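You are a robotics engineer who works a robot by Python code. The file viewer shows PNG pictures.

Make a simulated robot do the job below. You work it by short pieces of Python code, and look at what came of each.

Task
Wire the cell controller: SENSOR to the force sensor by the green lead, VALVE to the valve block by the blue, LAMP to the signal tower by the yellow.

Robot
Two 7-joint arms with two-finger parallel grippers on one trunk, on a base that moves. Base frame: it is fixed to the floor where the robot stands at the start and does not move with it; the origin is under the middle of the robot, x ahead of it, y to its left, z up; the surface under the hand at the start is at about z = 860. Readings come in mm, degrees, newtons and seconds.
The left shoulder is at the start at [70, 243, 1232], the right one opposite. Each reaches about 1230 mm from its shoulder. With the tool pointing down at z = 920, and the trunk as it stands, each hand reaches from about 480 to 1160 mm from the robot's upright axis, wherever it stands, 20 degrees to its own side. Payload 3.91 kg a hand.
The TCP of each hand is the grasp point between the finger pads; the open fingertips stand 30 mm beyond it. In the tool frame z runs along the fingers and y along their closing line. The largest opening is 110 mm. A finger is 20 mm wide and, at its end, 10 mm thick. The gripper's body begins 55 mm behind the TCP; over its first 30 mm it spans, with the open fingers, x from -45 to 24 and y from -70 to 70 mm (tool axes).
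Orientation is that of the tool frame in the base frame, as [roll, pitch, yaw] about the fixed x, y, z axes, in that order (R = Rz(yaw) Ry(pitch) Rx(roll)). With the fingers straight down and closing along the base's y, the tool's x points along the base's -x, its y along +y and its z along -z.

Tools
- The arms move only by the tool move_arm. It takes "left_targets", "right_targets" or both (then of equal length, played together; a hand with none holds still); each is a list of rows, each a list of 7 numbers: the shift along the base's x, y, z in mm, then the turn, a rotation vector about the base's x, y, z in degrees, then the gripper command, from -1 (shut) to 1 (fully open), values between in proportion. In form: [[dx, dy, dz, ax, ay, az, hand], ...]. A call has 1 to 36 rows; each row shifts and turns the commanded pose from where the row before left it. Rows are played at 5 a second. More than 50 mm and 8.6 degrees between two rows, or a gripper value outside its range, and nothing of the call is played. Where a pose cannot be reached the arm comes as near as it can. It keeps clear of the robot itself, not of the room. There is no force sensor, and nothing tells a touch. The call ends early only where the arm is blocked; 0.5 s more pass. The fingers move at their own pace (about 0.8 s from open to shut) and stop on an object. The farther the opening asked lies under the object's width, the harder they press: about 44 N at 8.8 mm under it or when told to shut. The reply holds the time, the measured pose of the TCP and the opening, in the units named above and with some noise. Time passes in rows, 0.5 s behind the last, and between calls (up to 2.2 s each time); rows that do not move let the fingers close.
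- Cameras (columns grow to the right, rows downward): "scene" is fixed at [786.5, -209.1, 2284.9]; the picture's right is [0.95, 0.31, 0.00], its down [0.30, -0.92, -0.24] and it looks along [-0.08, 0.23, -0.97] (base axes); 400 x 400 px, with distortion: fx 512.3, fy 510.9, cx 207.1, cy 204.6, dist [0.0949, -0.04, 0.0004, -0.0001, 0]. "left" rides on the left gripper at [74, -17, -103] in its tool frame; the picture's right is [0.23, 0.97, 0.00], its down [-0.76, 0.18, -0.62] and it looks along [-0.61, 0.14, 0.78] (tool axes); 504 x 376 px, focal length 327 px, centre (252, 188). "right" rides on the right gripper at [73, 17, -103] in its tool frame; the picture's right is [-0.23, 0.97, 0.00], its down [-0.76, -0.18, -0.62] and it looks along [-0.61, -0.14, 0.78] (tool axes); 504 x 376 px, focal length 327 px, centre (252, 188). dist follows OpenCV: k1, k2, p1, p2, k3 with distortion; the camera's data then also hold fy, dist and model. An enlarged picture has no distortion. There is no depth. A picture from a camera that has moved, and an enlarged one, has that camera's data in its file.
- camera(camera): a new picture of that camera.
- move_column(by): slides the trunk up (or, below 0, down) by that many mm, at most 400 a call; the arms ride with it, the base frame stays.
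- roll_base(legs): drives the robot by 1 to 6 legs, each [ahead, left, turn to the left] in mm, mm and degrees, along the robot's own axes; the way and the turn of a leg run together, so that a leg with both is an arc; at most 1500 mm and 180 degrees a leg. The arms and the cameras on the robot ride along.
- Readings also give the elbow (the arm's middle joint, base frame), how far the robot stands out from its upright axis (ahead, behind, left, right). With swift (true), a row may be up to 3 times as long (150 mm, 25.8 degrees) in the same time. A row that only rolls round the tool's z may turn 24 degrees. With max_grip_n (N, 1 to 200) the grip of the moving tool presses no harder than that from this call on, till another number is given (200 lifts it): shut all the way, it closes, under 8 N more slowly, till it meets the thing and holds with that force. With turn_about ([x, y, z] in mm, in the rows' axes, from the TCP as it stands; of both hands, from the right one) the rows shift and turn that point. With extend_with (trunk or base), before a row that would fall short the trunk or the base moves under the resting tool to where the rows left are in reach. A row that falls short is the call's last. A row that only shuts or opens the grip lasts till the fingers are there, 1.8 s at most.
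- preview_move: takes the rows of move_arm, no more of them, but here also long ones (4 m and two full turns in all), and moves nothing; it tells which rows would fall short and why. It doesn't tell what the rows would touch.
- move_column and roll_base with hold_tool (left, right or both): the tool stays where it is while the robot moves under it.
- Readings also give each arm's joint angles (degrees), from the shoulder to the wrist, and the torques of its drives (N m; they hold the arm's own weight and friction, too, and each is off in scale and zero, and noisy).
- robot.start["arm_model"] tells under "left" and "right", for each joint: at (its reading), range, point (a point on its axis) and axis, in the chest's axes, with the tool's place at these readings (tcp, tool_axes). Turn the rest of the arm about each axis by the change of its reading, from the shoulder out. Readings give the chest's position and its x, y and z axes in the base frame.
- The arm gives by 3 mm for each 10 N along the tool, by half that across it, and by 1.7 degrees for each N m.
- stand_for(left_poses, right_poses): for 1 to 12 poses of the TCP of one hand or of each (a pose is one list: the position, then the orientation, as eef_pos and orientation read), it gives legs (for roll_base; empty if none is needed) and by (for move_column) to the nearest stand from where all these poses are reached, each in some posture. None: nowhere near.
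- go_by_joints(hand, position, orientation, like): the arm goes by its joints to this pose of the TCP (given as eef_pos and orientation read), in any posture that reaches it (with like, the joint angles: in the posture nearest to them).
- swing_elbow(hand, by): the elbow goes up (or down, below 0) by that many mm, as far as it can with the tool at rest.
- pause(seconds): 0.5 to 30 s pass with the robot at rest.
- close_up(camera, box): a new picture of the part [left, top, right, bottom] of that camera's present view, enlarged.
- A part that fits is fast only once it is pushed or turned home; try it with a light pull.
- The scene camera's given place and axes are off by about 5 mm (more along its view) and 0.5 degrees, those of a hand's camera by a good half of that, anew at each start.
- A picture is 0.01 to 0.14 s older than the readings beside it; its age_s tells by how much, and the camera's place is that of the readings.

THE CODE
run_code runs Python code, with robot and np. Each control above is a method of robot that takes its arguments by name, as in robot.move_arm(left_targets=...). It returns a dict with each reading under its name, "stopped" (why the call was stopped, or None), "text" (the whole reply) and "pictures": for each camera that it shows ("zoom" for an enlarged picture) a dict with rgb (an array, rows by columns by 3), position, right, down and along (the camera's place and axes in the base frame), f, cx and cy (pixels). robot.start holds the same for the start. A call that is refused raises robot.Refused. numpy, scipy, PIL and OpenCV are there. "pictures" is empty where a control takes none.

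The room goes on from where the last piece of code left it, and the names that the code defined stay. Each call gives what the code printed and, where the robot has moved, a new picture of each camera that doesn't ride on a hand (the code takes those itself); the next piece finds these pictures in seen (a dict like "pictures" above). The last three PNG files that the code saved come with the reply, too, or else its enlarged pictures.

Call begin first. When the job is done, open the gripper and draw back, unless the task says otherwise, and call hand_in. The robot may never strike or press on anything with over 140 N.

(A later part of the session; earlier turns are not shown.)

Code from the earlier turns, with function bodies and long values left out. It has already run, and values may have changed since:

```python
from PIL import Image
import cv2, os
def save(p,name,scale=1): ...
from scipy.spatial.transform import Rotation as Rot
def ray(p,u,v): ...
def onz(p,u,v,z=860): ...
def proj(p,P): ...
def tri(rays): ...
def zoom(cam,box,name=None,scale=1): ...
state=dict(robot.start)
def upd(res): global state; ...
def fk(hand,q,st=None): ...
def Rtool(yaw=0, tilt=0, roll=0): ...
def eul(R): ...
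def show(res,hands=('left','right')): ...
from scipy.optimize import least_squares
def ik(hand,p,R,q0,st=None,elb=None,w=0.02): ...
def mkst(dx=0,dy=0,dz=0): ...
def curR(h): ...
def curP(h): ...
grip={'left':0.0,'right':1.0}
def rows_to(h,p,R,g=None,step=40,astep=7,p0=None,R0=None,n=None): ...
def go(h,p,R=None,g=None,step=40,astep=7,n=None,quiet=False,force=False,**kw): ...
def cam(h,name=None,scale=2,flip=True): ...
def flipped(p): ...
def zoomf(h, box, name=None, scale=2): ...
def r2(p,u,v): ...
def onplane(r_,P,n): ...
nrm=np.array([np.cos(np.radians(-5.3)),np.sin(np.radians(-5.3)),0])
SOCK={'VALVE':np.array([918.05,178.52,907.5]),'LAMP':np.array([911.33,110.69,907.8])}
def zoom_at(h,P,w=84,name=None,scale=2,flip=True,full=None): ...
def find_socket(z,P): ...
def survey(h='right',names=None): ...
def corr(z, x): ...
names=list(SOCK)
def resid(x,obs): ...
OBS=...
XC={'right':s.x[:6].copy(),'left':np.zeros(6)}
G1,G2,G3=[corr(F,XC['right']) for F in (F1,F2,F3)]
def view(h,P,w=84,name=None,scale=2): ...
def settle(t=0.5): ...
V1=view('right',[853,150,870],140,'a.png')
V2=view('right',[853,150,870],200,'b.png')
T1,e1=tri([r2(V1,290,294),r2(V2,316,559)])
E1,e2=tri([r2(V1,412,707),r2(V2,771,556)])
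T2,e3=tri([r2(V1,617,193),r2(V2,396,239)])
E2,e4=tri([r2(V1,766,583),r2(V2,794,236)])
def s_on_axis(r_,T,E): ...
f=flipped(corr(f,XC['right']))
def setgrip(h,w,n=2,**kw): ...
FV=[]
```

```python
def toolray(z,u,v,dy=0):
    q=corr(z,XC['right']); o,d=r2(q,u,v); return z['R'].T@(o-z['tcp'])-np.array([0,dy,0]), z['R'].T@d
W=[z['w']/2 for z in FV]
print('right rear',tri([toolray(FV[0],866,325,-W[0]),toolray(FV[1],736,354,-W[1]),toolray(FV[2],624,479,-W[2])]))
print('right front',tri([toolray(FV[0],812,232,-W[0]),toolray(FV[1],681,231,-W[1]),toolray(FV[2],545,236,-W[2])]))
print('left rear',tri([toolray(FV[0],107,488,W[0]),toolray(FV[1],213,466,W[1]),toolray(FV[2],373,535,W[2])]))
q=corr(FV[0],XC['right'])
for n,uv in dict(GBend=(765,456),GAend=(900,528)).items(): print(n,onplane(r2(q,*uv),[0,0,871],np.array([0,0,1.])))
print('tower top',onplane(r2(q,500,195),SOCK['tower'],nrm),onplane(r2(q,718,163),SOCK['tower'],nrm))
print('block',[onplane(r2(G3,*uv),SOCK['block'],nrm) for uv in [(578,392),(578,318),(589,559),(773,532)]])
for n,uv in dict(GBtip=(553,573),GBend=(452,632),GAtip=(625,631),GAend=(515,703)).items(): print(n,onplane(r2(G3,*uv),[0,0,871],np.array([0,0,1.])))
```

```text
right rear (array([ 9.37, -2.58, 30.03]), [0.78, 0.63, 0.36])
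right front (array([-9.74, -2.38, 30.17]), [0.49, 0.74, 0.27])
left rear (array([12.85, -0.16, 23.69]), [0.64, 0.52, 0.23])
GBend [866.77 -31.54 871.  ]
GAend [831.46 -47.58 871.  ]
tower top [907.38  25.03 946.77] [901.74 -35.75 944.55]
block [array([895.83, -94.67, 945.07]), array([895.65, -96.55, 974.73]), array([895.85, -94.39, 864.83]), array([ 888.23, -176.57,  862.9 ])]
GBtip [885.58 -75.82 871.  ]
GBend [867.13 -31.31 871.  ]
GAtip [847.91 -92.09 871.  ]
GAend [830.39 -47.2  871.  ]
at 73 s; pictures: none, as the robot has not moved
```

```python
from scipy import ndimage as ndi
PROF={'body':[(-19.6,6.7),(-20.4,7.5),(-39.7,7.5),(-41.0,6.3)],'cone':[(-41,4.7),(-50,2.9)],
      'shell':[(-10,6.8),(-10.6,7.45),(-19.0,7.45),(-19.6,6.8)],'pin':[(0,1.3),(-1.2,2.1),(-3,2.6),(-10,2.6)]}
def projN(p,P):
    d=np.asarray(P,float)-p['position']; zc=d@p['along']
    return np.c_[p['cx']+p['f']*(d@p['right'])/zc,p['cy']+p.get('fy',p['f'])*(d@p['down'])/zc]
def plugR(yaw,pitch): return Rot.from_euler('ZY',[yaw,-pitch],degrees=True).as_matrix()
def ringpts(part,n=72):
    t=np.linspace(0,2*np.pi,n,endpoint=False)
    return np.concatenate([np.c_[np.full(n,s_),r_*np.cos(t),r_*np.sin(t)] for s_,r_ in PROF[part]])
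def world(x,L): return L@plugR(x[3],x[4]).T+x[:3]
def hull_local(z,x,part,sp=0.6):
    L=ringpts(part); uv=projN(z,world(x,L)); idx=cv2.convexHull(uv.astype(np.float32),returnPoints=False)[:,0]
    out=[]
    for i,j in zip(idx,np.roll(idx,-1)):
        k=max(1,int(np.linalg.norm(L[i]-L[j])/sp))
        out+= [L[i]+(L[j]-L[i])*m/k for m in range(k)]
    return np.array(out),uv[idx].astype(np.float32)
def cmask(z,col):
    im=cv2.GaussianBlur(np.asarray(z['rgb']).astype(np.float32),(0,0),0.8); R_,G_,B_=im[...,0],im[...,1],im[...,2]; S_=R_+G_+B_+15
    if col=='yellow': sc=((R_+G_)/2-B_)/S_-0.15
    elif col=='green': sc=(G_-(R_+B_)/2)/S_-0.11; sc=np.minimum(sc,(G_-B_)/S_-0.03)
    else: sc=np.minimum((G_+B_-2*R_)/S_-0.42,(G_-BLUE_G)/200)
    return sc>0
BLUE_G=55
def finger_polys(z,w,m=1.0):
    ps=[]
    for sg in(1,-1):
        for (z0,z1,th) in[(-2,30,10.5),(-55,3,16)]:
            B=np.array([[x_,sg*y_,z_] for x_ in(-10-m,10+m) for y_ in(w/2-m,w/2+th+m) for z_ in(z0,z1+m)])
            ps.append(cv2.convexHull(projN(z,B@z['R'].T+z['tcp']).astype(np.float32)))
    return ps
def inside(poly,uv,m=0): return np.array([cv2.pointPolygonTest(poly,(float(u),float(v)),True)>-m for u,v in uv])
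def fitplug(views,col,x0,free=(0,1,3),iters=4,verbose=True,init=True):
    x=np.array(x0,float); free=list(free); sdfs=[]
    for z in views:
        m=cmask(z,col); sd=ndi.distance_transform_edt(~m)-ndi.distance_transform_edt(m); sd=sd-0.5*np.sign(sd)
        sdfs.append(cv2.GaussianBlur(sd.astype(np.float32),(0,0),1.0))
    for it in range(iters):
        Ls=[]
        for z in views:
            Lb,pb=hull_local(z,x,'body'); Lc,pc=hull_local(z,x,'cone'); _,psh=hull_local(z,x,'shell')
            s_=z['f']/((x[:3]-z['position'])@z['along'])
            Lb=Lb[~inside(pc,projN(z,world(x,Lb)),0.7*s_)]; Lc=Lc[~inside(pb,projN(z,world(x,Lc)),0.7*s_)&(Lc[:,0]>-48.5)]
            if (z['position']-world(x,np.array([[-19.6,0,0]]))[0])@plugR(x[3],x[4])[:,0]>0: Lb=Lb[Lb[:,0]<-21.5]
            L=np.r_[Lb,Lc]; uv=projN(z,world(x,L)); H,W_=z['rgb'].shape[:2]
            ok=(uv[:,0]>2)&(uv[:,1]>2)&(uv[:,0]<W_-3)&(uv[:,1]<H-3)
            if z.get('w') is not None:
                for pl in finger_polys(z,z['w']): ok&=~inside(pl,uv)
            Ls.append((L[ok],s_))
        def f(v):
            xx=x.copy(); xx[free]=v; e=[]
            for z,sd,(L,s_) in zip(views,sdfs,Ls):
                uv=projN(z,world(xx,L)); e.append(ndi.map_coordinates(sd,[uv[:,1],uv[:,0]],order=1,mode='nearest')/s_)
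            return np.concatenate(e)
        sol=least_squares(f,x[free],loss='soft_l1' if it<2 else 'cauchy',f_scale=0.5 if it<2 else 0.15,diff_step=None,x_scale=1.0,jac='3-point')
        x[free]=sol.x
    if verbose: print('fit',x,'n',len(sol.fun),'med',np.round(np.median(np.abs(sol.fun)),3),'mean',np.round(np.median(sol.fun),3),'out',np.round(np.mean(np.abs(sol.fun)>0.4),2))
    return x
def overlay(z,xs,name,marks=(),scale=2,col=None):
    im=cv2.resize(np.asarray(z['rgb']).astype(np.uint8),None,fx=scale,fy=scale,interpolation=cv2.INTER_CUBIC)
    im=np.clip(255*(im/255.)**0.8,0,255).astype(np.uint8)
    up=lambda uv:np.round(((np.asarray(uv)+0.5)*scale-0.5)*16).astype(np.int32)
    for x in xs:
        for part in PROF:
            _,p=hull_local(z,x,part); cv2.polylines(im,[up(p)],True,(255,60,60),1,cv2.LINE_AA,4)
    for P in marks:
        u,v=(proj(z,P)+0.5)*scale-0.5; cv2.drawMarker(im,(int(round(u)),int(round(v))),(255,0,255),cv2.MARKER_CROSS,16,1)
    if col:
        cs,_=cv2.findContours(cv2.resize(cmask(z,col).astype(np.uint8),None,fx=scale,fy=scale,interpolation=cv2.INTER_NEAREST),cv2.RETR_LIST,cv2.CHAIN_APPROX_NONE); cv2.drawContours(im,cs,-1,(255,255,255),1)
    if name: Image.fromarray(im).save(name)
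    return im
xa=fitplug([V1,V2],'yellow',[870,170,871,1,0],free=(0,1,2,3,4)); xb=fitplug([V1,V2],'yellow',[871,131.6,871,0,0],free=(0,1,2,3,4))
for V in(V1,V2):
    fitplug([V],'yellow',xa,free=(0,1,2,3,4)); fitplug([V],'yellow',xb,free=(0,1,2,3,4))
overlay(V1,[xa,xb],'a.png');overlay(V2,[xa,xb],'b.png');
```

```text
fit [870.62 170.43 871.18   2.37   3.3 ] n 279 med 0.108 mean -0.07 out 0.22
fit [871.65 132.5  870.92   3.01   2.48] n 278 med 0.125 mean -0.034 out 0.2
fit [872.23 170.21 873.8    1.83   5.47] n 140 med 0.074 mean -0.041 out 0.0
fit [872.55 132.42 872.4    1.79  -0.18] n 138 med 0.059 mean -0.016 out 0.09
fit [870.27 171.19 873.13   3.04   4.88] n 141 med 0.047 mean -0.017 out 0.0
fit [871.66 132.24 870.39   2.73   1.89] n 141 med 0.078 mean -0.018 out 0.0
at 73 s; pictures: a.png, b.png
```

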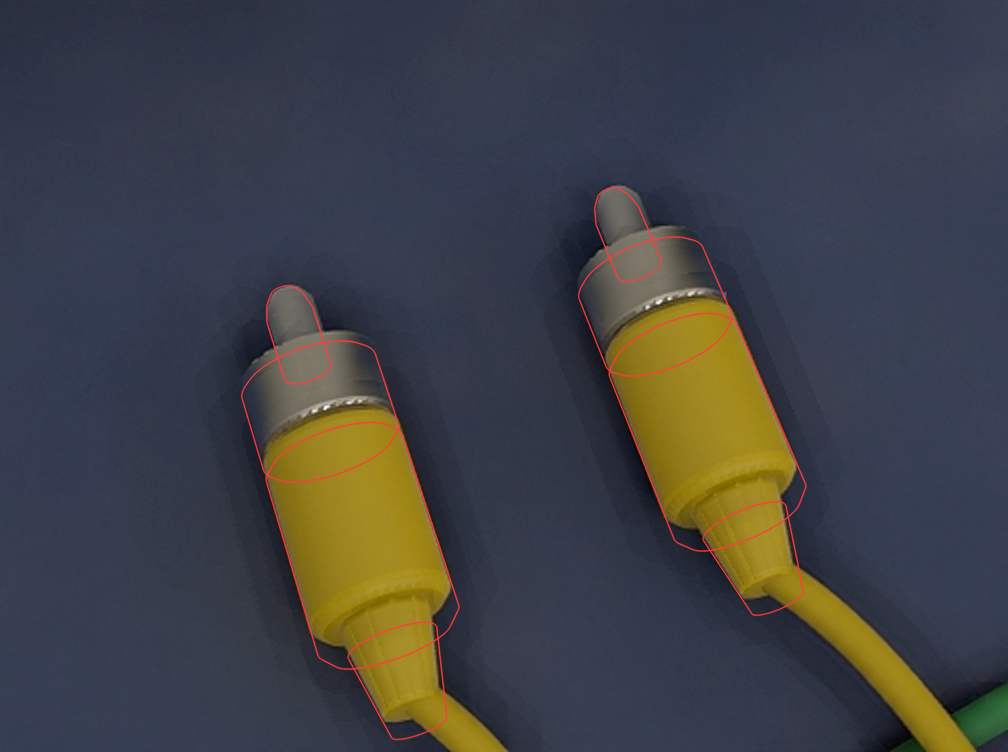

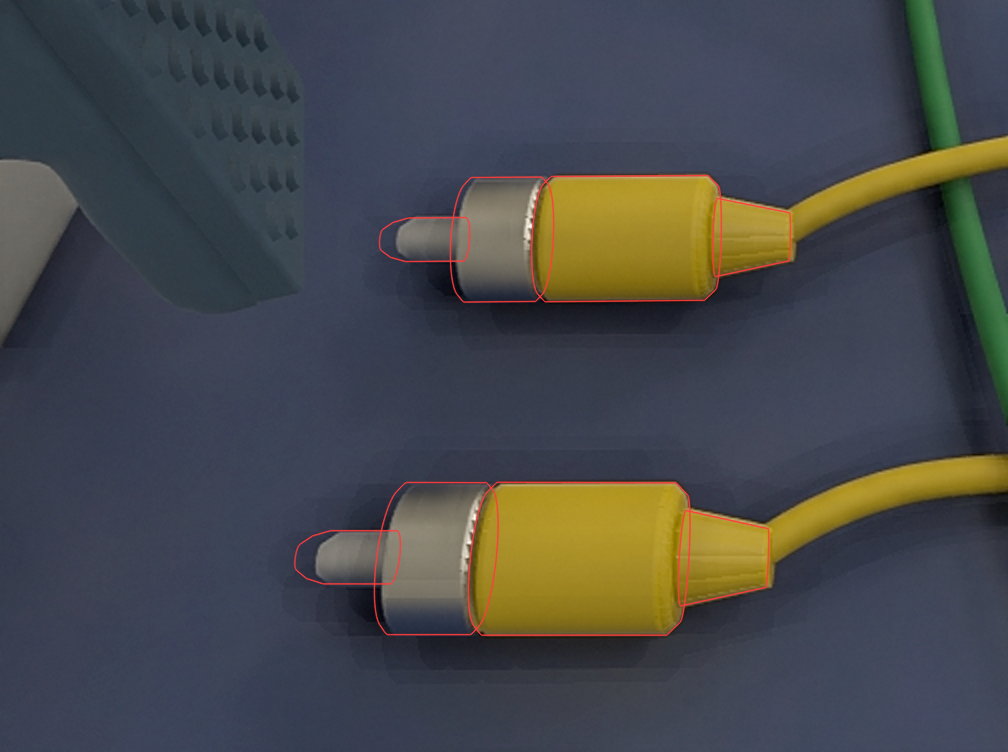

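```python
PROF={'body':[(-17.7,6.7),(-18.5,7.45),(-37.8,7.45),(-39.0,6.3)],'cone':[(-39,4.7),(-48.4,2.9)],
      'shell':[(-8.8,6.8),(-9.4,7.4),(-17.1,7.4),(-17.7,6.8)],'pin':[(0,1.3),(-1.0,2.0),(-2.3,2.6),(-8.8,2.6)]}
def uncorr(z,x):
    q=dict(z); R=z['R']; dR=R@Rot.from_rotvec(np.radians(x[3:6])).as_matrix()@R.T
    q['position']=np.array(z['position'])-R@x[:3]
    for k in('right','down','along'): q[k]=dR.T@np.array(z[k])
    return q
U1,U2=uncorr(V1,XC['right']),uncorr(V2,XC['right'])
def sdf(z,col):
    m=cmask(z,col); sd=ndi.distance_transform_edt(~m)-ndi.distance_transform_edt(m); sd=sd-0.5*np.sign(sd)
    return cv2.GaussianBlur(sd.astype(np.float32),(0,0),1.0)
def silh(z,x):
    Lb,pb=hull_local(z,x,'body'); Lc,pc=hull_local(z,x,'cone')
    s_=z['f']/((x[:3]-z['position'])@z['along'])
    Lb=Lb[~inside(pc,projN(z,world(x,Lb)),0.7*s_)]; Lc=Lc[~inside(pb,projN(z,world(x,Lc)),0.7*s_)&(Lc[:,0]>-47)]
    if (z['position']-world(x,np.array([[-17.7,0,0]]))[0])@plugR(x[3],x[4])[:,0]>-8: Lb=Lb[Lb[:,0]<-19.5]
    L=np.r_[Lb,Lc]; uv=projN(z,world(x,L)); H,W_=z['rgb'].shape[:2]
    ok=(uv[:,0]>2)&(uv[:,1]>2)&(uv[:,0]<W_-3)&(uv[:,1]<H-3)
    if z.get('w') is not None:
        for pl in finger_polys(z,z['w']): ok&=~inside(pl,uv)
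    return L[ok],s_
def fitplug(views,col,x0,free=(0,1,3),iters=5,verbose=True):
    x=np.array(x0,float); free=list(free); sdfs=[sdf(z,col) for z in views]
    for it in range(iters):
        Ls=[silh(z,x) for z in views]
        def f(v):
            xx=x.copy(); xx[free]=v; e=[]
            for z,sd,(L,s_) in zip(views,sdfs,Ls):
                uv=projN(z,world(xx,L)); e.append(ndi.map_coordinates(sd,[uv[:,1],uv[:,0]],order=1,mode='nearest')/s_)
            return np.concatenate(e)
        sol=least_squares(f,x[free],loss='soft_l1' if it<3 else 'cauchy',f_scale=0.5 if it<3 else 0.2,jac='3-point')
        x[free]=sol.x
    if verbose: print('fit',x,'n',len(sol.fun),'med',np.round(np.median(np.abs(sol.fun)),3),'bias',np.round(np.median(sol.fun),3),'out',np.round(np.mean(np.abs(sol.fun)>0.4),2))
    return x
# single-view fits give a ray to each plug's middle
PO=[]
for k,(V,U) in enumerate([(V1,U1),(V2,U2)]):
    for j,x0_ in enumerate(([869,170.4,871,2,0],[870,132,871,2,0])):
        x=fitplug([V],'yellow',x0_); PO.append((j,U,proj(V,world(x,np.array([[-28.,0,0]]))[0])))
FO=[(0,866,325,-1,1),(1,736,354,-1,1),(2,624,479,-1,1),(0,812,232,-1,-1),(1,681,231,-1,-1),(2,545,236,-1,-1),(0,107,488,1,1),(1,213,466,1,1),(2,373,535,1,1)]
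def resid2(x):
    e=list(resid(x[:24],OBS))
    for j,U,uv in PO:
        P=np.r_[x[24+2*j:26+2*j],x[28]]; q=corr(U,x[:6]); e+=list((proj(q,P)-uv)/(q['f']/((P-q['position'])@q['along'])))
    c,a,zc=x[29:32]
    for i,u,v,sy,sx in FO:
        z=FV[i]; q=corr(z,x[:6]); P=z['tcp']+z['R']@np.array([sx*a,sy*(z['w']/2+c),zc])
        e+=list((proj(q,P)-(np.array([u,v])-0.5)/2)/(q['f']/((P-q['position'])@q['along'])))
    e+=[(a-9.7)*0.5,(zc-29.8)*0.5]
    return np.array(e)
x0=np.r_[XC['right'],np.concatenate([SOCK[n] for n in names]),841,169,842,131,871,1,9.6,29.8]
s2=least_squares(resid2,x0); print(s2.x[:6]); print(s2.x[6:24].reshape(6,3)); print(s2.x[24:]); n_=2*len(OBS)
print(s2.fun[:n_].std(),s2.fun[n_:])
```

```text
fit [870.31 170.11 871.     1.76   0.  ] n 138 med 0.108 bias -0.09 out 0.0
fit [871.39 132.12 871.     1.85   0.  ] n 138 med 0.122 bias -0.091 out 0.0
fit [868.17 170.54 871.     1.63   0.  ] n 139 med 0.085 bias -0.032 out 0.0
fit [869.21 132.62 871.     1.89   0.  ] n 139 med 0.077 bias 0.006 out 0.01
[-1.27  1.87  2.77  0.23 -0.29  0.08]
[[ 921.77  180.    906.17]
 [ 915.53  112.    906.2 ]
 [ 928.59  247.57  905.79]
 [ 940.51  369.54  905.7 ]
 [ 904.63   -4.64  906.43]
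 [ 892.28 -133.92  906.67]]
[841.02 170.15 842.02 132.56 873.14   1.3    9.59  29.52]
0.2950836378511832 [-0.08  0.12  0.18  0.15 -0.2   0.06 -0.08  0.59 -0.06  0.63 -0.51 -0.33 -0.54 -0.36  0.07  0.92  0.27 -0.37 -0.46 -0.04  0.09  0.33  0.36 -0.8  -0.24  0.12  0.97  0.32
  0.14 -0.61 -1.2  -0.08 -0.05 -0.14]
at 73 s; pictures: none, as the robot has not moved
```

```python
XC['right']=s2.x[:6].copy()
for i,n in enumerate(names): SOCK[n]=s2.x[6+3*i:9+3*i].copy()
setgrip('right',26)
Rg=Rtool(-68,25)
go('right',[760,-40,930],Rg,quiet=True)
go('right',[760,-40,903],Rg,step=10); settle()
def low(h='right'):
    R=curR(h);w=state[h+'_width']
    return min((curP(h)+R@np.array([x_,y_,30]))[2] for x_ in(-10,10) for y_ in(-w/2-8,w/2+8))
log=[]
for i in range(14):
    res=upd(robot.move_arm(right_targets=[[0,0,-0.7,0,0,0,grip['right']]]))
    tq=np.array(res['right_joint torques']); log.append((curP('right')[2],tq))
    print(i,curP('right'),res['right_orientation'],round(low(),2),tq)
    if i>=2 and (log[0][0]-log[-1][0])<0.7*i-1.2: break
    if i>=3 and np.abs(tq-log[1][1]).max()>4: break
go('right',curP('right')+[0,0,30],Rg)
```

```text
right [761.  -40.7 902.3] [179.8  25.  111.7] w 25.7 q [  79.7   22.2 -115.9  107.4 -118.4   89.   -17.7] elb [ 702.3 -415.1 1298.6]
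0 [761.  -40.8 902.3] [179.8, 25.0, 111.7] 870.82 [49.89 -0.87 13.97  1.67 -0.52  0.64  0.47]
1 [760.  -41.  901.3] [179.8, 25.0, 111.7] 869.82 [51.13 -1.09 15.5   2.7  -0.43  0.63  0.53]
2 [759.8 -40.5 901.4] [179.8, 25.0, 111.7] 869.92 [50.19 -1.49 16.14  1.1  -0.42  0.63  0.56]
3 [760.4 -40.6 899.9] [179.8, 25.0, 111.7] 868.42 [49.66 -0.18 14.86  2.44 -0.46  0.65  0.62]
4 [761.7 -40.6 898.4] [179.8, 25.0, 111.7] 866.92 [51.06 -1.46 15.8   2.11 -0.46  0.7   0.44]
5 [759.9 -40.2 898.5] [179.8, 25.0, 111.7] 867.02 [50.51 -1.01 15.11  1.73 -0.48  0.72  0.59]
6 [760.  -40.2 898.4] [179.8, 25.0, 111.7] 866.92 [50.26 -0.17 14.49  1.65 -0.43  0.67  0.46]
7 [761.5 -40.4 897.5] [179.8, 25.0, 111.7] 866.02 [51.49 -0.73 15.69  2.91 -0.33  0.7   0.61]
8 [761.5 -40.3 897.5] [179.8, 25.0, 111.7] 866.02 [49.93 -0.21 15.64  1.24 -0.44  0.59  0.39]
9 [761.6 -40.7 897. ] [179.8, 25.0, 111.7] 865.52 [51.13 -1.09 15.28  2.49 -0.51  0.51  0.45]
10 [759.9 -40.8 894.7] [179.8, 25.0, 111.7] 863.22 [50.98 -1.49 15.17  2.34 -0.6   0.59  0.57]
11 [761.  -39.3 894.3] [179.8, 25.0, 111.7] 862.82 [50.48 -1.02 15.13  1.64 -0.49  0.62  0.53]
12 [761.1 -39.3 894.1] [179.8, 25.0, 111.7] 862.62 [50.72 -0.66 14.17  1.62 -0.43  0.56  0.46]
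13 [760.6 -40.7 891.6] [179.8, 25.0, 111.7] 860.12 [51.7  -1.57 15.53  2.2  -0.46  0.55  0.48]
right [761.8 -40.2 923.2] [179.9  25.  112.2] w 25.7 q [  81.    22.6 -115.1  108.8 -117.3   89.9  -18.4] elb [ 705.1 -419.4 1312. ]
at 85 s; pictures: scene
```

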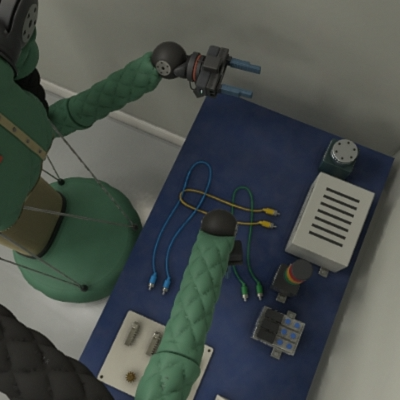

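```python
go('right',[760,-40,897],Rg,step=10); settle()
log=[]
for i in range(11):
    res=upd(robot.move_arm(right_targets=[[0,0,-1,0,0,0,grip['right']]])); p1=curP('right'); res=settle()
    tq=np.array(res['right_joint torques']); log.append((curP('right')[2],tq))
    print(i,p1,curP('right'),res['right_orientation'],round(low(),2),tq)
    if i>=2 and np.abs(tq-log[1][1]).max()>3.5: break
z=zoomf('right',[170,190,350,310],'a.png')
go('right',curP('right')+[0,0,30],Rg)
```

```text
right [759.1 -39.4 897.3] [179.9  24.7 111.7] w 25.7 q [  79.1   22.2 -115.8  107.2 -118.7   88.6  -17.9] elb [ 700.5 -417.1 1295.3]
0 [759.6 -39.8 896.1] [759.6 -40.1 895.8] [180.0, 24.9, 112.0] 864.38 [50.92 -0.51 14.94  2.48 -0.43  0.61  0.49]
1 [759.6 -40.2 895.7] [759.4 -39.4 895.7] [180.0, 24.9, 112.0] 864.28 [50.81 -1.17 15.41  2.43 -0.45  0.7   0.55]
2 [759.7 -40.  893.7] [759.7 -40.  893.6] [180.0, 24.9, 112.0] 862.18 [51.43 -0.96 15.54  1.54 -0.37  0.68  0.48]
3 [759.8 -40.  893.6] [759.8 -40.2 893.3] [180.0, 24.9, 112.0] 861.88 [49.85 -0.34 15.25  2.15 -0.45  0.77  0.44]
4 [759.7 -39.8 891.6] [759.8 -39.7 891.8] [180.0, 24.9, 112.0] 860.38 [50.67 -0.83 15.52  2.59 -0.43  0.68  0.58]
5 [759.7 -39.3 891.2] [759.8 -39.4 891.2] [180.0, 24.9, 112.0] 859.78 [50.24 -0.75 14.9   2.82 -0.38  0.62  0.5 ]
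6 [759.8 -39.4 891.2] [759.8 -39.4 891.2] [180.0, 24.9, 112.0] 859.78 [49.54  0.   14.13  1.86 -0.43  0.4   0.46]
7 [759.7 -39.4 891.2] [759.7 -39.4 891.2] [180.0, 25.0, 112.0] 859.78 [47.34 -0.69 13.3   1.58 -0.45  0.23  0.59]
8 [759.7 -39.3 891.2] [759.7 -39.3 891.2] [180.0, 25.0, 112.0] 859.78 [46.02 -2.11 12.82  1.58 -0.4  -0.15  0.58]
right [759.2 -41.9 917.8] [180.   24.9 112. ] w 25.7 q [  80.4   22.7 -115.1  108.6 -117.6   89.7  -18.1] elb [ 702.4 -420.7 1306.4]
at 96 s; pictures: scene, a.png
```

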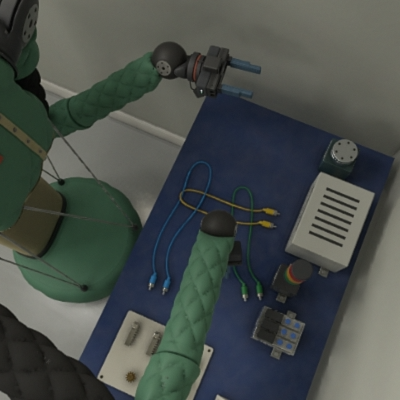

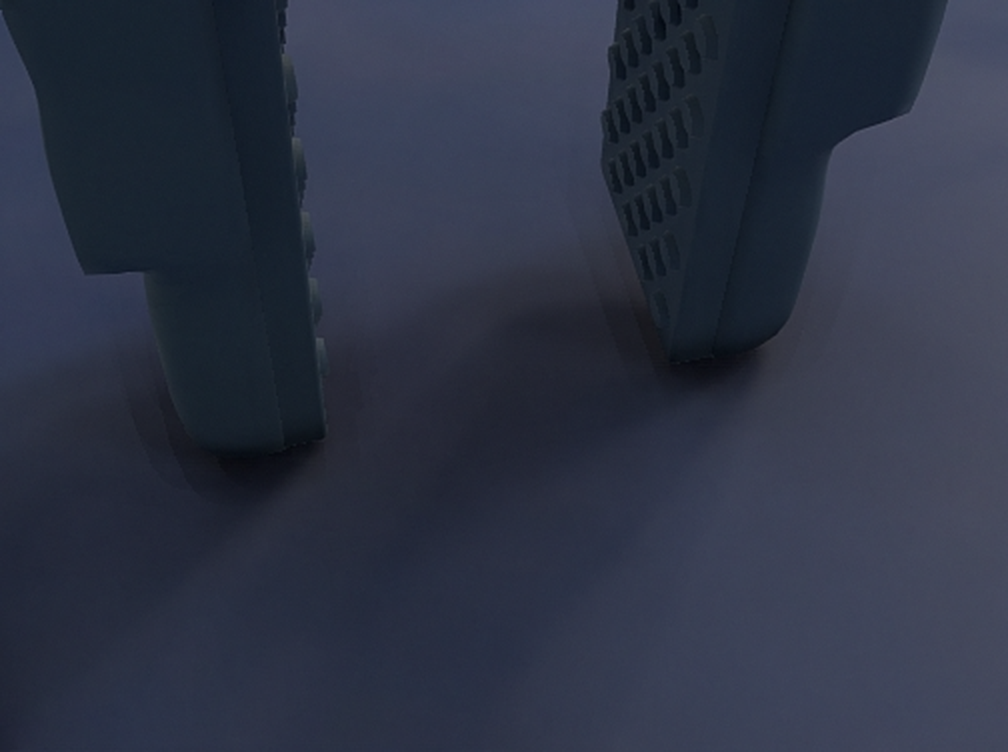

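```python
setgrip('right',110)
def lookpose(P,R,dist,off=(0,0)):
    # TCP position so that P is seen between the open fingers at the given distance
    camt=np.array([73,17,-103.]); d=np.array([0+off[0],0+off[1],30.])-camt; d/=np.linalg.norm(d)
    return np.array(P)-R@(camt+d*dist)
PV=[]
Pm=np.array([842,151,870.])
for k,(R,dist) in enumerate([(Rtool(0,35),215),(Rtool(50,25),220),(Rtool(-85,35),225),(Rtool(-45,-10),210),(Rtool(0,-20),270)]):
    p=lookpose(Pm,R,dist); print(p,p+R@[73,17,-103])
    go('right',(curP('right')+p)/2+[0,0,30],(Rot.from_matrix([curR('right'),R]).mean().as_matrix()),quiet=True)
    go('right',p,R,quiet=True); settle(1)
    z=zoom_at('right',Pm,150); z['w']=110; PV.append(z)
def montage(ims,name,cols=2):
    H=max(i.shape[0] for i in ims);W_=max(i.shape[1] for i in ims);rows=(len(ims)+cols-1)//cols
    M=np.zeros((H*rows,W_*cols,3),np.uint8)
    for k,i in enumerate(ims): M[H*(k//cols):H*(k//cols)+i.shape[0],W_*(k%cols):W_*(k%cols)+i.shape[1]]=i
    Image.fromarray(M).save(name)
xa=[869.5,170.3,871,1.7,0];xb=[870.5,132.4,871,1.9,0]
montage([overlay(corr(z,XC['right']),[np.array(xa),np.array(xb)],None,scale=1) for z in PV],'a.png')
save(PV[2],'b.png',2)
```

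```text
[769.23 157.94 921.96] [650.35 174.94 964.46]
[793.41 104.76 936.75] [709.88  31.66 999.24]
[842.9  233.08 926.36] [849.48 352.98 968.86]
[837.24 164.79 953.49] [ 811.07  215.   1067.61]
[ 834.5   164.07 1013.43] [ 801.13  181.07 1135.19]
at 118 s; pictures: scene, a.png, b.png
```

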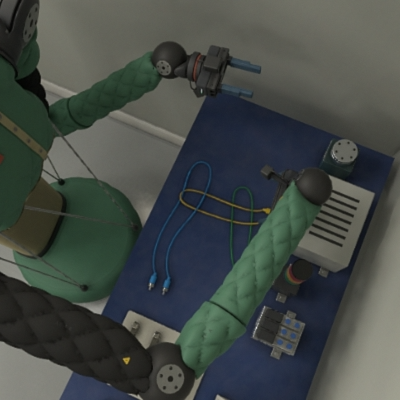

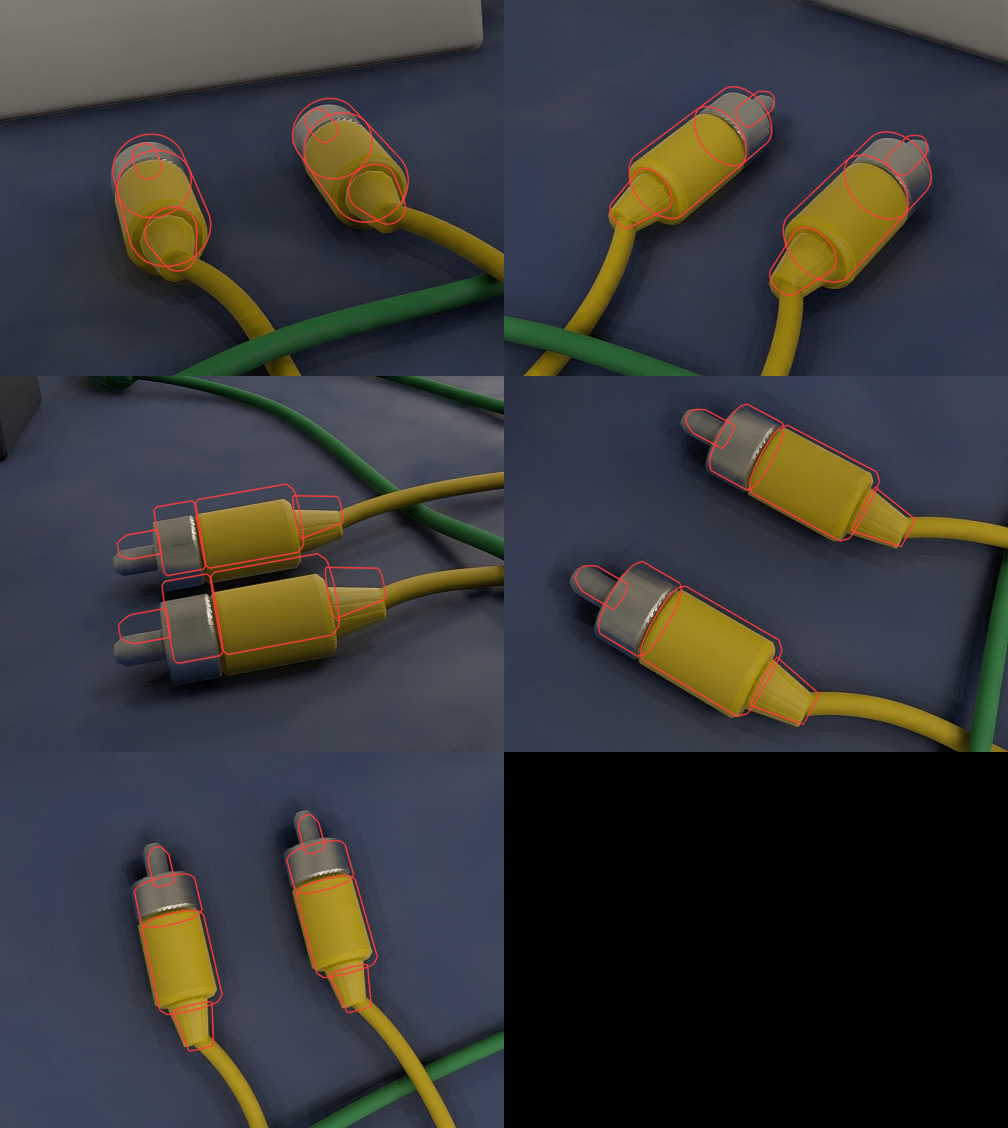

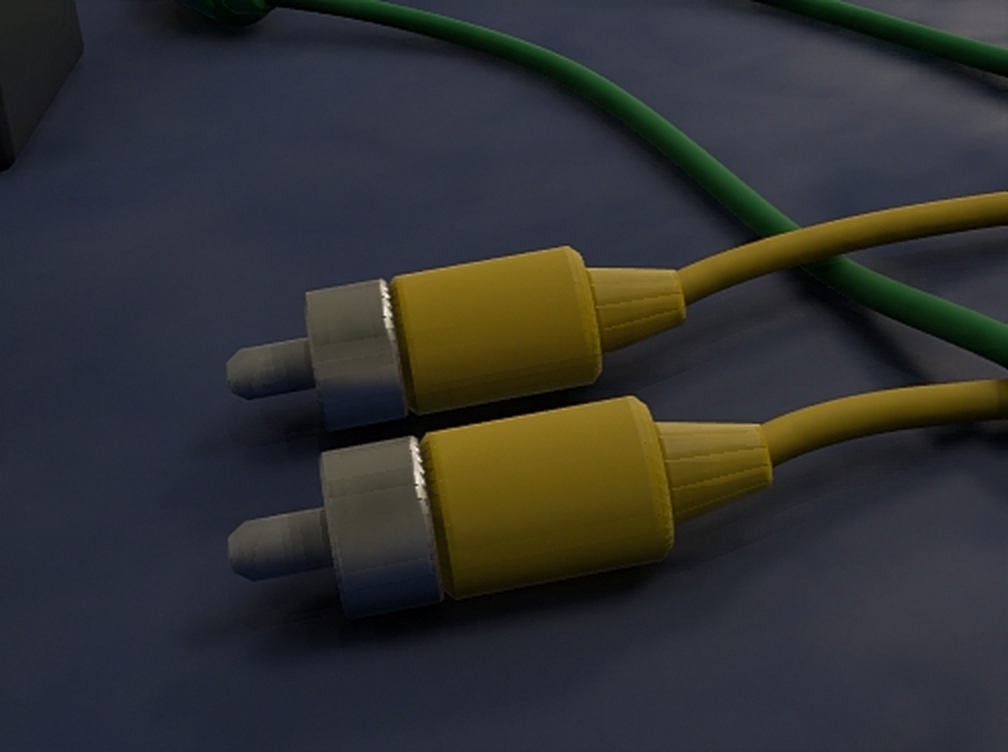

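```python
PO=[]
for U in [U1,U2]+PV:
    V=corr(U,XC['right'])
    for j,x0_ in enumerate(([871,171,868,2,0],[872,133,868,2,0])):
        x=fitplug([V],'yellow',x0_,verbose=False); PO.append((j,U,proj(V,world(x,np.array([[-28.,0,0]]))[0])))
s2=least_squares(resid2,s2.x); print(s2.x[:6]); print(s2.x[6:24].reshape(6,3)); print(s2.x[24:]); n_=2*len(OBS)
print(s2.fun[:n_].std(),s2.fun[n_:n_+6]); print(s2.fun[n_+6:n_+6+2*len(PO)].reshape(-1,4)); print(s2.fun[n_+6+2*len(PO):])
```

```text
[-0.74  1.95  3.08  0.24 -0.3   0.07]
[[ 921.56  179.97  905.65]
 [ 915.21  112.03  905.75]
 [ 928.19  247.57  905.38]
 [ 940.25  369.63  905.17]
 [ 904.33   -4.63  906.  ]
 [ 892.22 -133.97  906.04]]
[842.32 170.07 843.47 131.55 867.96   1.49   9.69  30.5 ]
0.31229082520745544 [-0.05  0.13  0.21  0.16 -0.2   0.05]
[[ 0.06  0.74  0.18  0.7 ]
 [-0.85  0.82 -0.95  0.75]
 [ 0.11  0.25  0.06  0.43]
 [ 0.35  0.16  0.31  0.16]
 [-0.03 -1.17 -0.02 -0.91]
 [-0.2  -0.16 -0.23 -0.05]
 [ 0.26  0.21  0.32  0.17]]
[-0.09  0.9   0.24 -0.42 -0.37 -0.12 -0.11  0.24  0.3  -0.92 -0.16 -0.04  1.04  0.22  0.06 -0.67 -1.4  -0.1  -0.    0.35]
at 118 s; pictures: none, as the robot has not moved
```

```python
XC['right']=s2.x[:6].copy()
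for i,n in enumerate(names): SOCK[n]=s2.x[6+3*i:9+3*i].copy()
H='right'; TILT=25; ZP=867.6; SYAW=-5.4
def axis(yaw): return np.array([np.cos(np.radians(yaw)),np.sin(np.radians(yaw)),0])
def grasp_pose(x,tilt=TILT,clear=0.6):
    t=np.radians(tilt); R=Rtool(x[3],tilt); p=np.array(x[:3])-37.3*axis(x[3]); p[2]=859.8+clear+10*np.sin(t)+30*np.cos(t)
    return p,R
def snap(P,w=110,name=None):
    z=zoom_at(H,P,w); z['w']=state[H+'_width']; z=corr(z,XC[H])
    if name: save(z,name,2)
    return z
def mid(x,s_=-28.): return world(np.array(x,float),np.array([[s_,0,0]]))[0]
def fine(p,R,tol=0.45,atol=0.35,k=4):
    for i in range(k):
        e=np.array(p)-curP(H); ea=np.degrees(Rot.from_matrix(R@curR(H).T).magnitude())
        if np.abs(e).max()<tol and ea<atol: break
        go(H,p,R,quiet=True); settle()
    print('at',curP(H),'err',curP(H)-np.array(p),state[H+'_orientation'])
GA=np.array([849.5,-94.5,ZP,-68.6,0])
p,R=grasp_pose(GA)
go(H,[790,60,1000],Rtool(-35,10),quiet=True)
setgrip(H,40)
go(H,p+[-15,30,70],R); settle()
z=snap(mid(GA),130); GA=fitplug([z],'green',GA); overlay(z,[GA],'a.png')
save(flipped(cam(H)),'b.png',2)
```

```text
right [820.  -30.6 960.7] [179.6  25.1 111.5] w 39.7 q [  74.9   24.3 -101.7  103.6 -120.5   98.3  -27.9] elb [ 688.3 -432.5 1266.9]
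fit [851.26 -91.49 867.6  -66.68   0.  ] n 130 med 0.147 bias -0.146 out 0.02
at 124 s; pictures: scene, a.png, b.png
```

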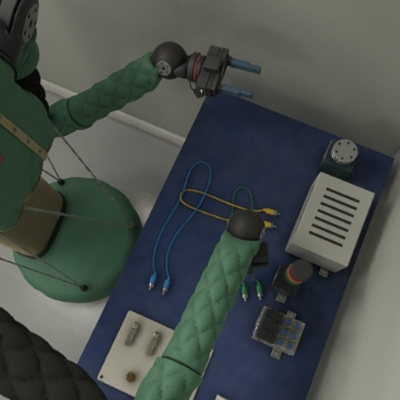

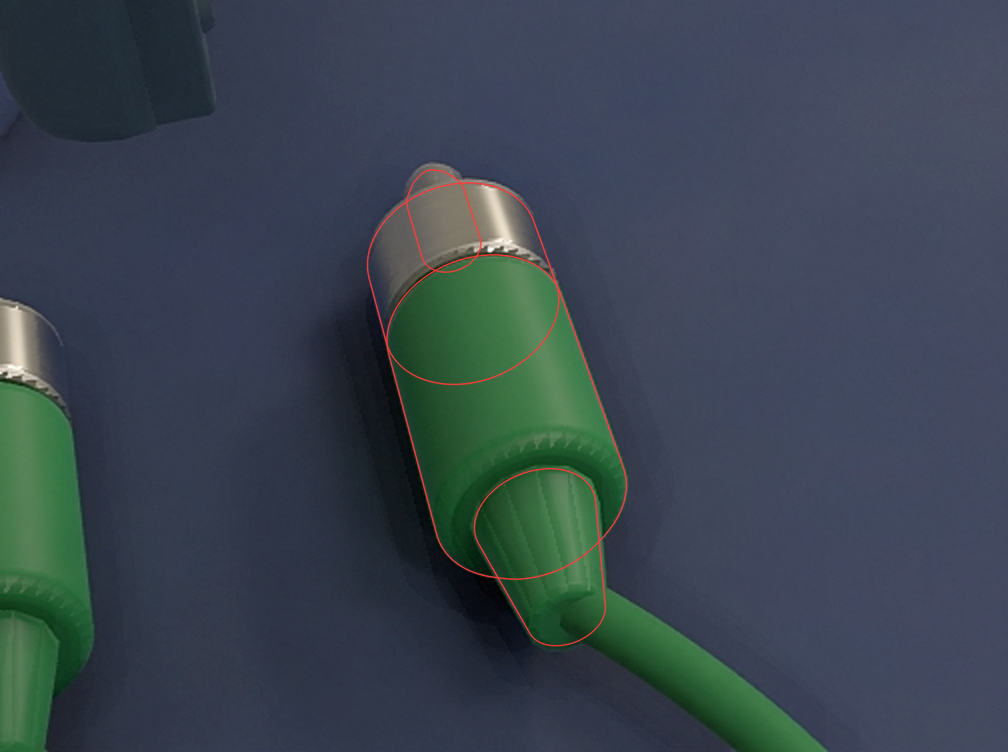

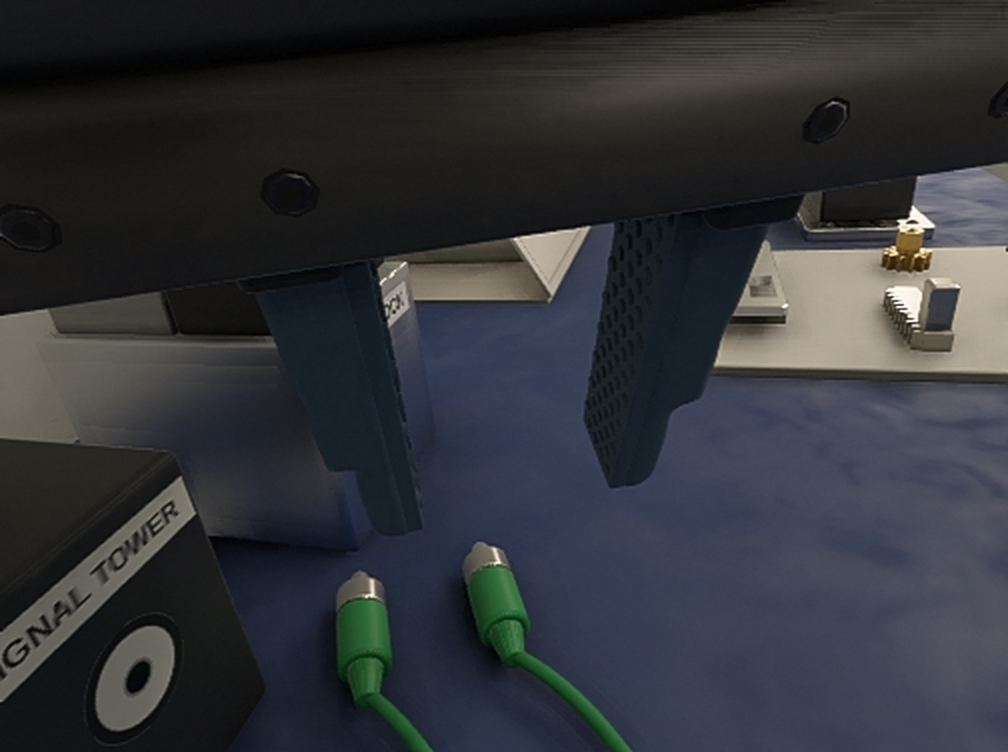

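```python
setgrip(H,28)
p,R=grasp_pose(GA)
go(H,p+[0,0,22],R,step=20,quiet=True); settle()
z=snap(mid(GA),130); GA=fitplug([z],'green',GA); p,R=grasp_pose(GA)
go(H,p+[0,0,3],R,step=10,quiet=True); settle(); fine(p,R,tol=0.6)
zpre=snap(mid(GA),110); GA=fitplug([zpre],'green',GA); overlay(zpre,[GA],'a.png')
def totool(x,z):
    return z['R'].T@(np.array(x[:3])-z['tcp']), z['R'].T@plugR(x[3],x[4])[:,0]
print(totool(GA,zpre), state['right_joint torques'])
zoom_at('scene',[850,-50,900],110,'b.png');
```

```text
fit [850.8  -90.44 867.6  -66.67   0.  ] n 129 med 0.139 bias -0.139 out 0.02
at [834.9 -56.6 892.5] err [-1.13 -0.41  0.68] [-179.9, 24.9, 113.2]
fit [850.99 -91.59 867.6  -66.99   0.  ] n 126 med 0.131 bias 0.084 out 0.1
(array([-24.43,   1.08,  38.79]), array([-0.91, -0.  ,  0.42])) [51.22, -0.68, 17.02, 2.61, -0.52, 0.68, 0.54]
at 133 s; pictures: scene, a.png, b.png
```

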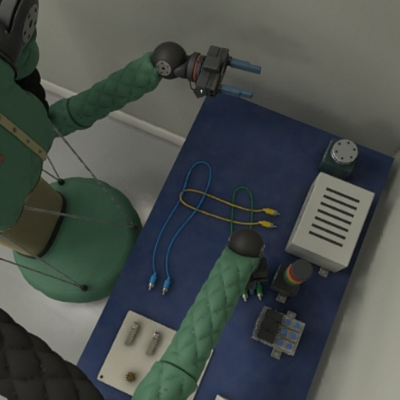

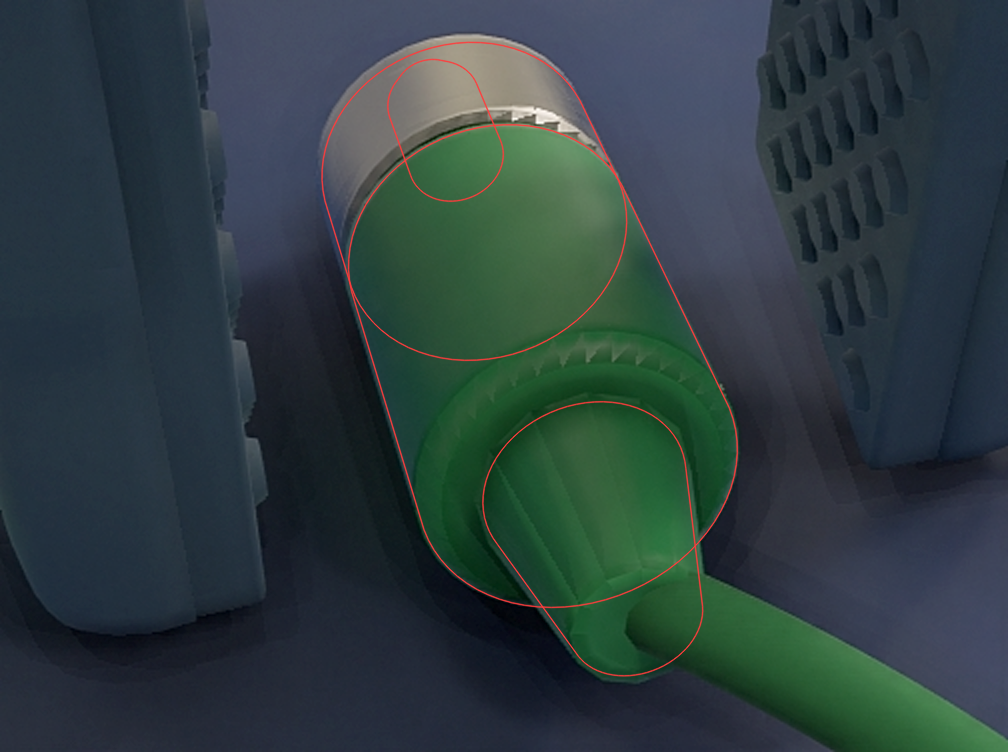

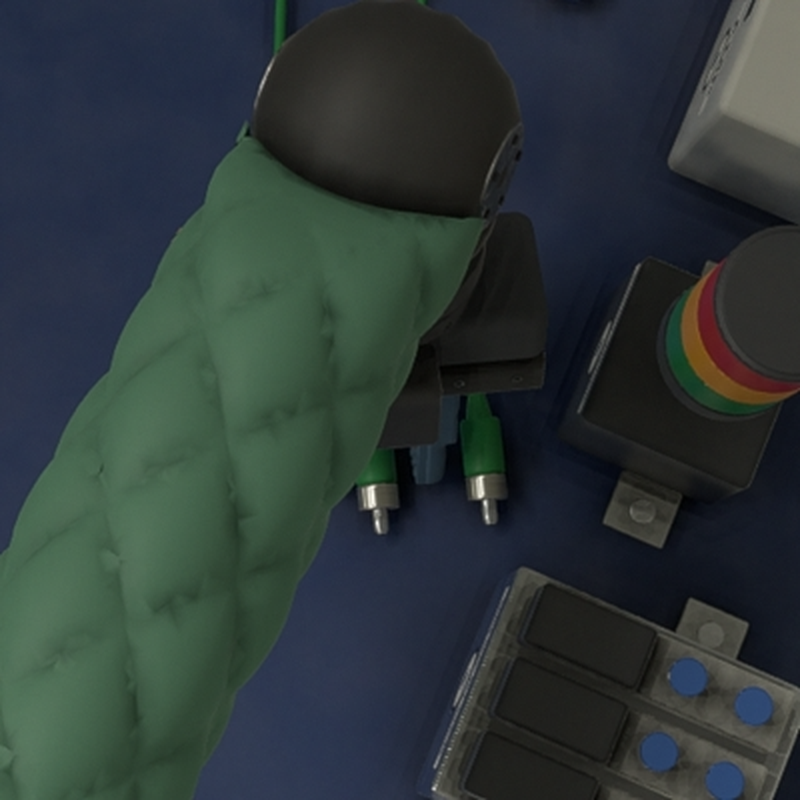

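```python
print(setgrip(H,0,n=2)); settle()
zc=snap(mid(GA),110); x1=fitplug([zc],'green',GA); print(state['right_width'],curP(H),totool(x1,zc))
go(H,curP(H)+[0,0,20],R,step=10); settle()
def fromtool(Tt,at):
    T=curP(H)+curR(H)@Tt; a=curR(H)@at
    return np.r_[T,np.degrees(np.arctan2(a[1],a[0])),np.degrees(np.arcsin(a[2]))]
Tt,at=totool(x1,zc); x2=fromtool(Tt,at)
zl=snap(mid(x2),110); print(x2); x3=fitplug([zl],'green',x2); x4=fitplug([zl],'green',x2,free=(0,1,2,3,4))
overlay(zc,[x1],'a.png'); overlay(zl,[x2],'b.png');
```

```text
13.2
fit [850.89 -91.88 867.6  -66.75   0.  ] n 24 med 0.048 bias -0.046 out 0.08
13.2 [837.4 -57.4 891.4] (array([-23.54,  -1.12,  37.17]), array([-0.91,  0.  ,  0.42]))
right [835.  -56.4 913.3] [-179.8   24.9  113.3] w 13.2 q [  72.9   25.5 -103.9  100.4 -123.4   93.8  -31.6] elb [ 678.4 -443.3 1250.7]
[849.17 -90.88 888.69 -66.24   0.  ]
fit [850.51 -90.93 888.69 -65.92   0.  ] n 20 med 0.047 bias -0.034 out 0.0
fit [851.12 -91.14 889.21 -64.92   1.72] n 21 med 0.052 bias -0.01 out 0.0
at 136 s; pictures: scene, a.png, b.png
```

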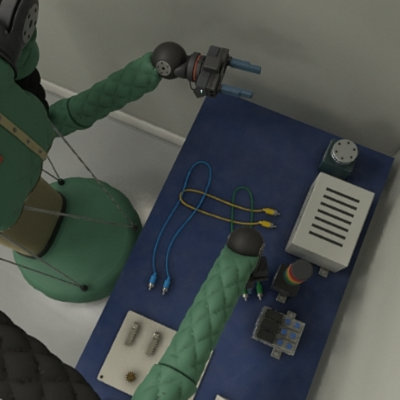

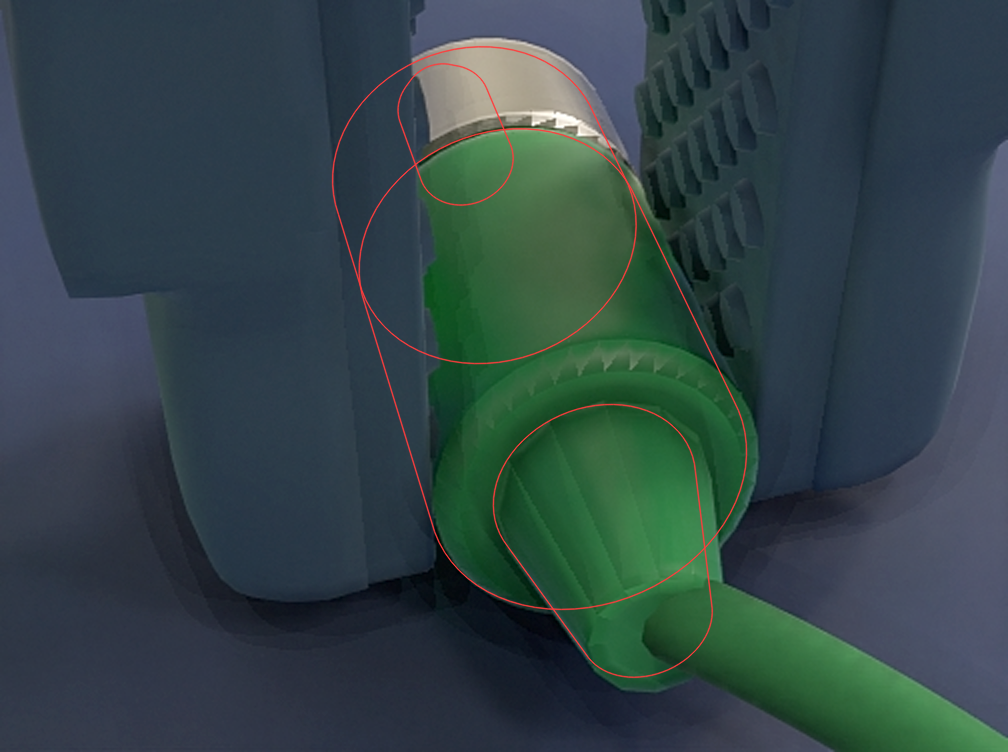

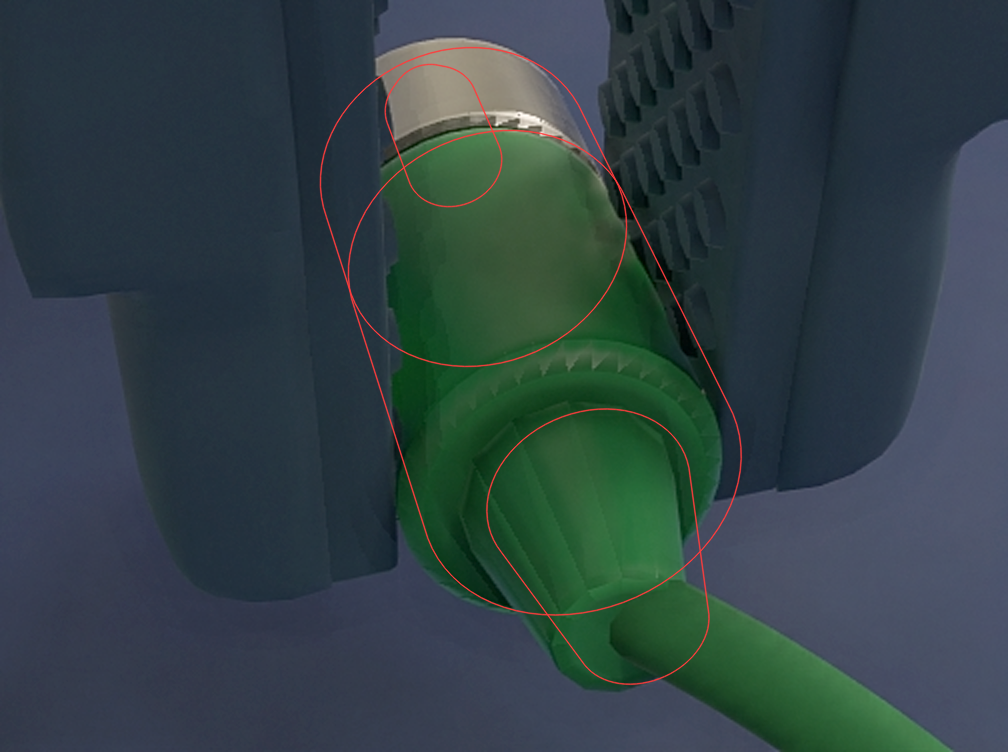

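```python
for z in [zpre,zc,zl]+[corr(o['z'],XC[H]) for o in OBS[::5]]+[corr(z,XC[H]) for z in PV]:
    u=uncorr(z,XC[H]); print(u['R'].T@(u['position']-u['tcp']),u['R'].T@u['along']*100,u['R'].T@u['right']*100,u['age_s'])
for i in range(6):
    res=settle(); c=robot.camera(camera=H)['pictures'][H]
    print(curP(H),res['right_orientation'],c['position'],curR(H).T@(c['position']-curP(H)),res['right_joint angles'],res['chest position'],res['robot x, y, heading'])
```

```text
[  73.94   17.96 -101.61] [-60.68 -14.15  78.22] [ 22.79 -97.37   0.07] 0.029
[  75.22   15.38 -103.77] [-60.75 -14.17  78.16] [ 22.78 -97.37   0.04] 0.043
[  74.11   16.48 -103.11] [-60.64 -14.12  78.26] [ 22.74 -97.38   0.05] 0.037
[  73.4    17.56 -101.84] [-60.81 -14.17  78.1 ] [ 22.81 -97.36   0.09] 0.033
[  72.88   16.34 -100.42] [-60.66 -14.1   78.23] [ 22.62 -97.41  -0.03] 0.039
[  74.33   16.58 -101.54] [-60.71 -14.03  78.21] [ 22.59 -97.41   0.08] 0.023
[  75.1    16.87 -101.37] [-60.68 -13.82  78.28] [ 22.48 -97.44   0.21] 0.019
[  73.77   18.05 -101.41] [-60.51 -14.41  78.3 ] [ 22.71 -97.39  -0.38] 0.035
[  73.68   18.26 -101.6 ] [-60.71 -14.26  78.16] [ 22.87 -97.35  -0.  ] 0.04
[  74.39   17.73 -101.98] [-60.62 -14.28  78.24] [ 22.85 -97.35  -0.06] 0.024
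[  74.9    17.87 -102.31] [-60.82 -14.23  78.09] [ 22.76 -97.38  -0.01] 0.014
[  74.97   16.76 -100.51] [-60.75 -14.02  78.18] [ 22.61 -97.42   0.11] 0.024
[  75.23   17.25 -101.78] [-60.73 -14.31  78.16] [ 22.67 -97.4   -0.22] 0.042
[  73.64   16.74 -101.57] [-60.66 -14.2   78.21] [ 22.74 -97.37  -0.04] 0.02
[  73.62   17.85 -100.86] [-60.72 -14.18  78.19] [ 22.65 -97.4   -0.08] 0.029
[835.3 -56.7 912.4] [179.7, 24.9, 113.6] [805.7  51.1 974.8] [  74.08   16.57 -103.1 ] [73.0, 25.6, -104.0, 100.7, -124.0, 93.4, -31.7] [139.2, -0.6, 1406.7] [133.4, 1.8, 0.0]
[835.2 -56.7 912.5] [179.7, 24.9, 113.6] [805.6  51.1 974.8] [  74.12   16.57 -103.  ] [73.0, 25.6, -104.0, 100.7, -124.0, 93.4, -31.7] [139.2, -0.6, 1406.7] [133.4, 1.8, 0.0]
[835.2 -56.7 912.5] [179.7, 24.9, 113.6] [805.6  51.1 974.8] [  74.12   16.57 -103.  ] [73.0, 25.6, -104.0, 100.7, -124.0, 93.4, -31.7] [139.2, -0.7, 1406.7] [133.4, 1.8, 0.0]
[835.2 -56.7 912.5] [179.7, 24.9, 113.6] [805.6  51.1 974.8] [  74.12   16.57 -103.  ] [73.0, 25.6, -104.0, 100.7, -124.0, 93.4, -31.7] [139.2, -0.6, 1406.7] [133.4, 1.8, 0.0]
[835.2 -56.7 912.5] [179.7, 24.9, 113.6] [805.6  51.1 974.8] [  74.12   16.57 -103.  ] [73.0, 25.6, -104.0, 100.7, -124.0, 93.4, -31.7] [139.2, -0.6, 1406.7] [133.4, 1.8, 0.0]
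[835.2 -56.7 912.5] [179.7, 24.9, 113.6] [805.6  51.1 974.8] [  74.12   16.57 -103.  ] [73.0, 25.6, -104.0, 100.7, -124.0, 93.4, -31.7] [139.2, -0.6, 1406.7] [133.4, 1.8, 0.0]
at 139 s; pictures: scene
```

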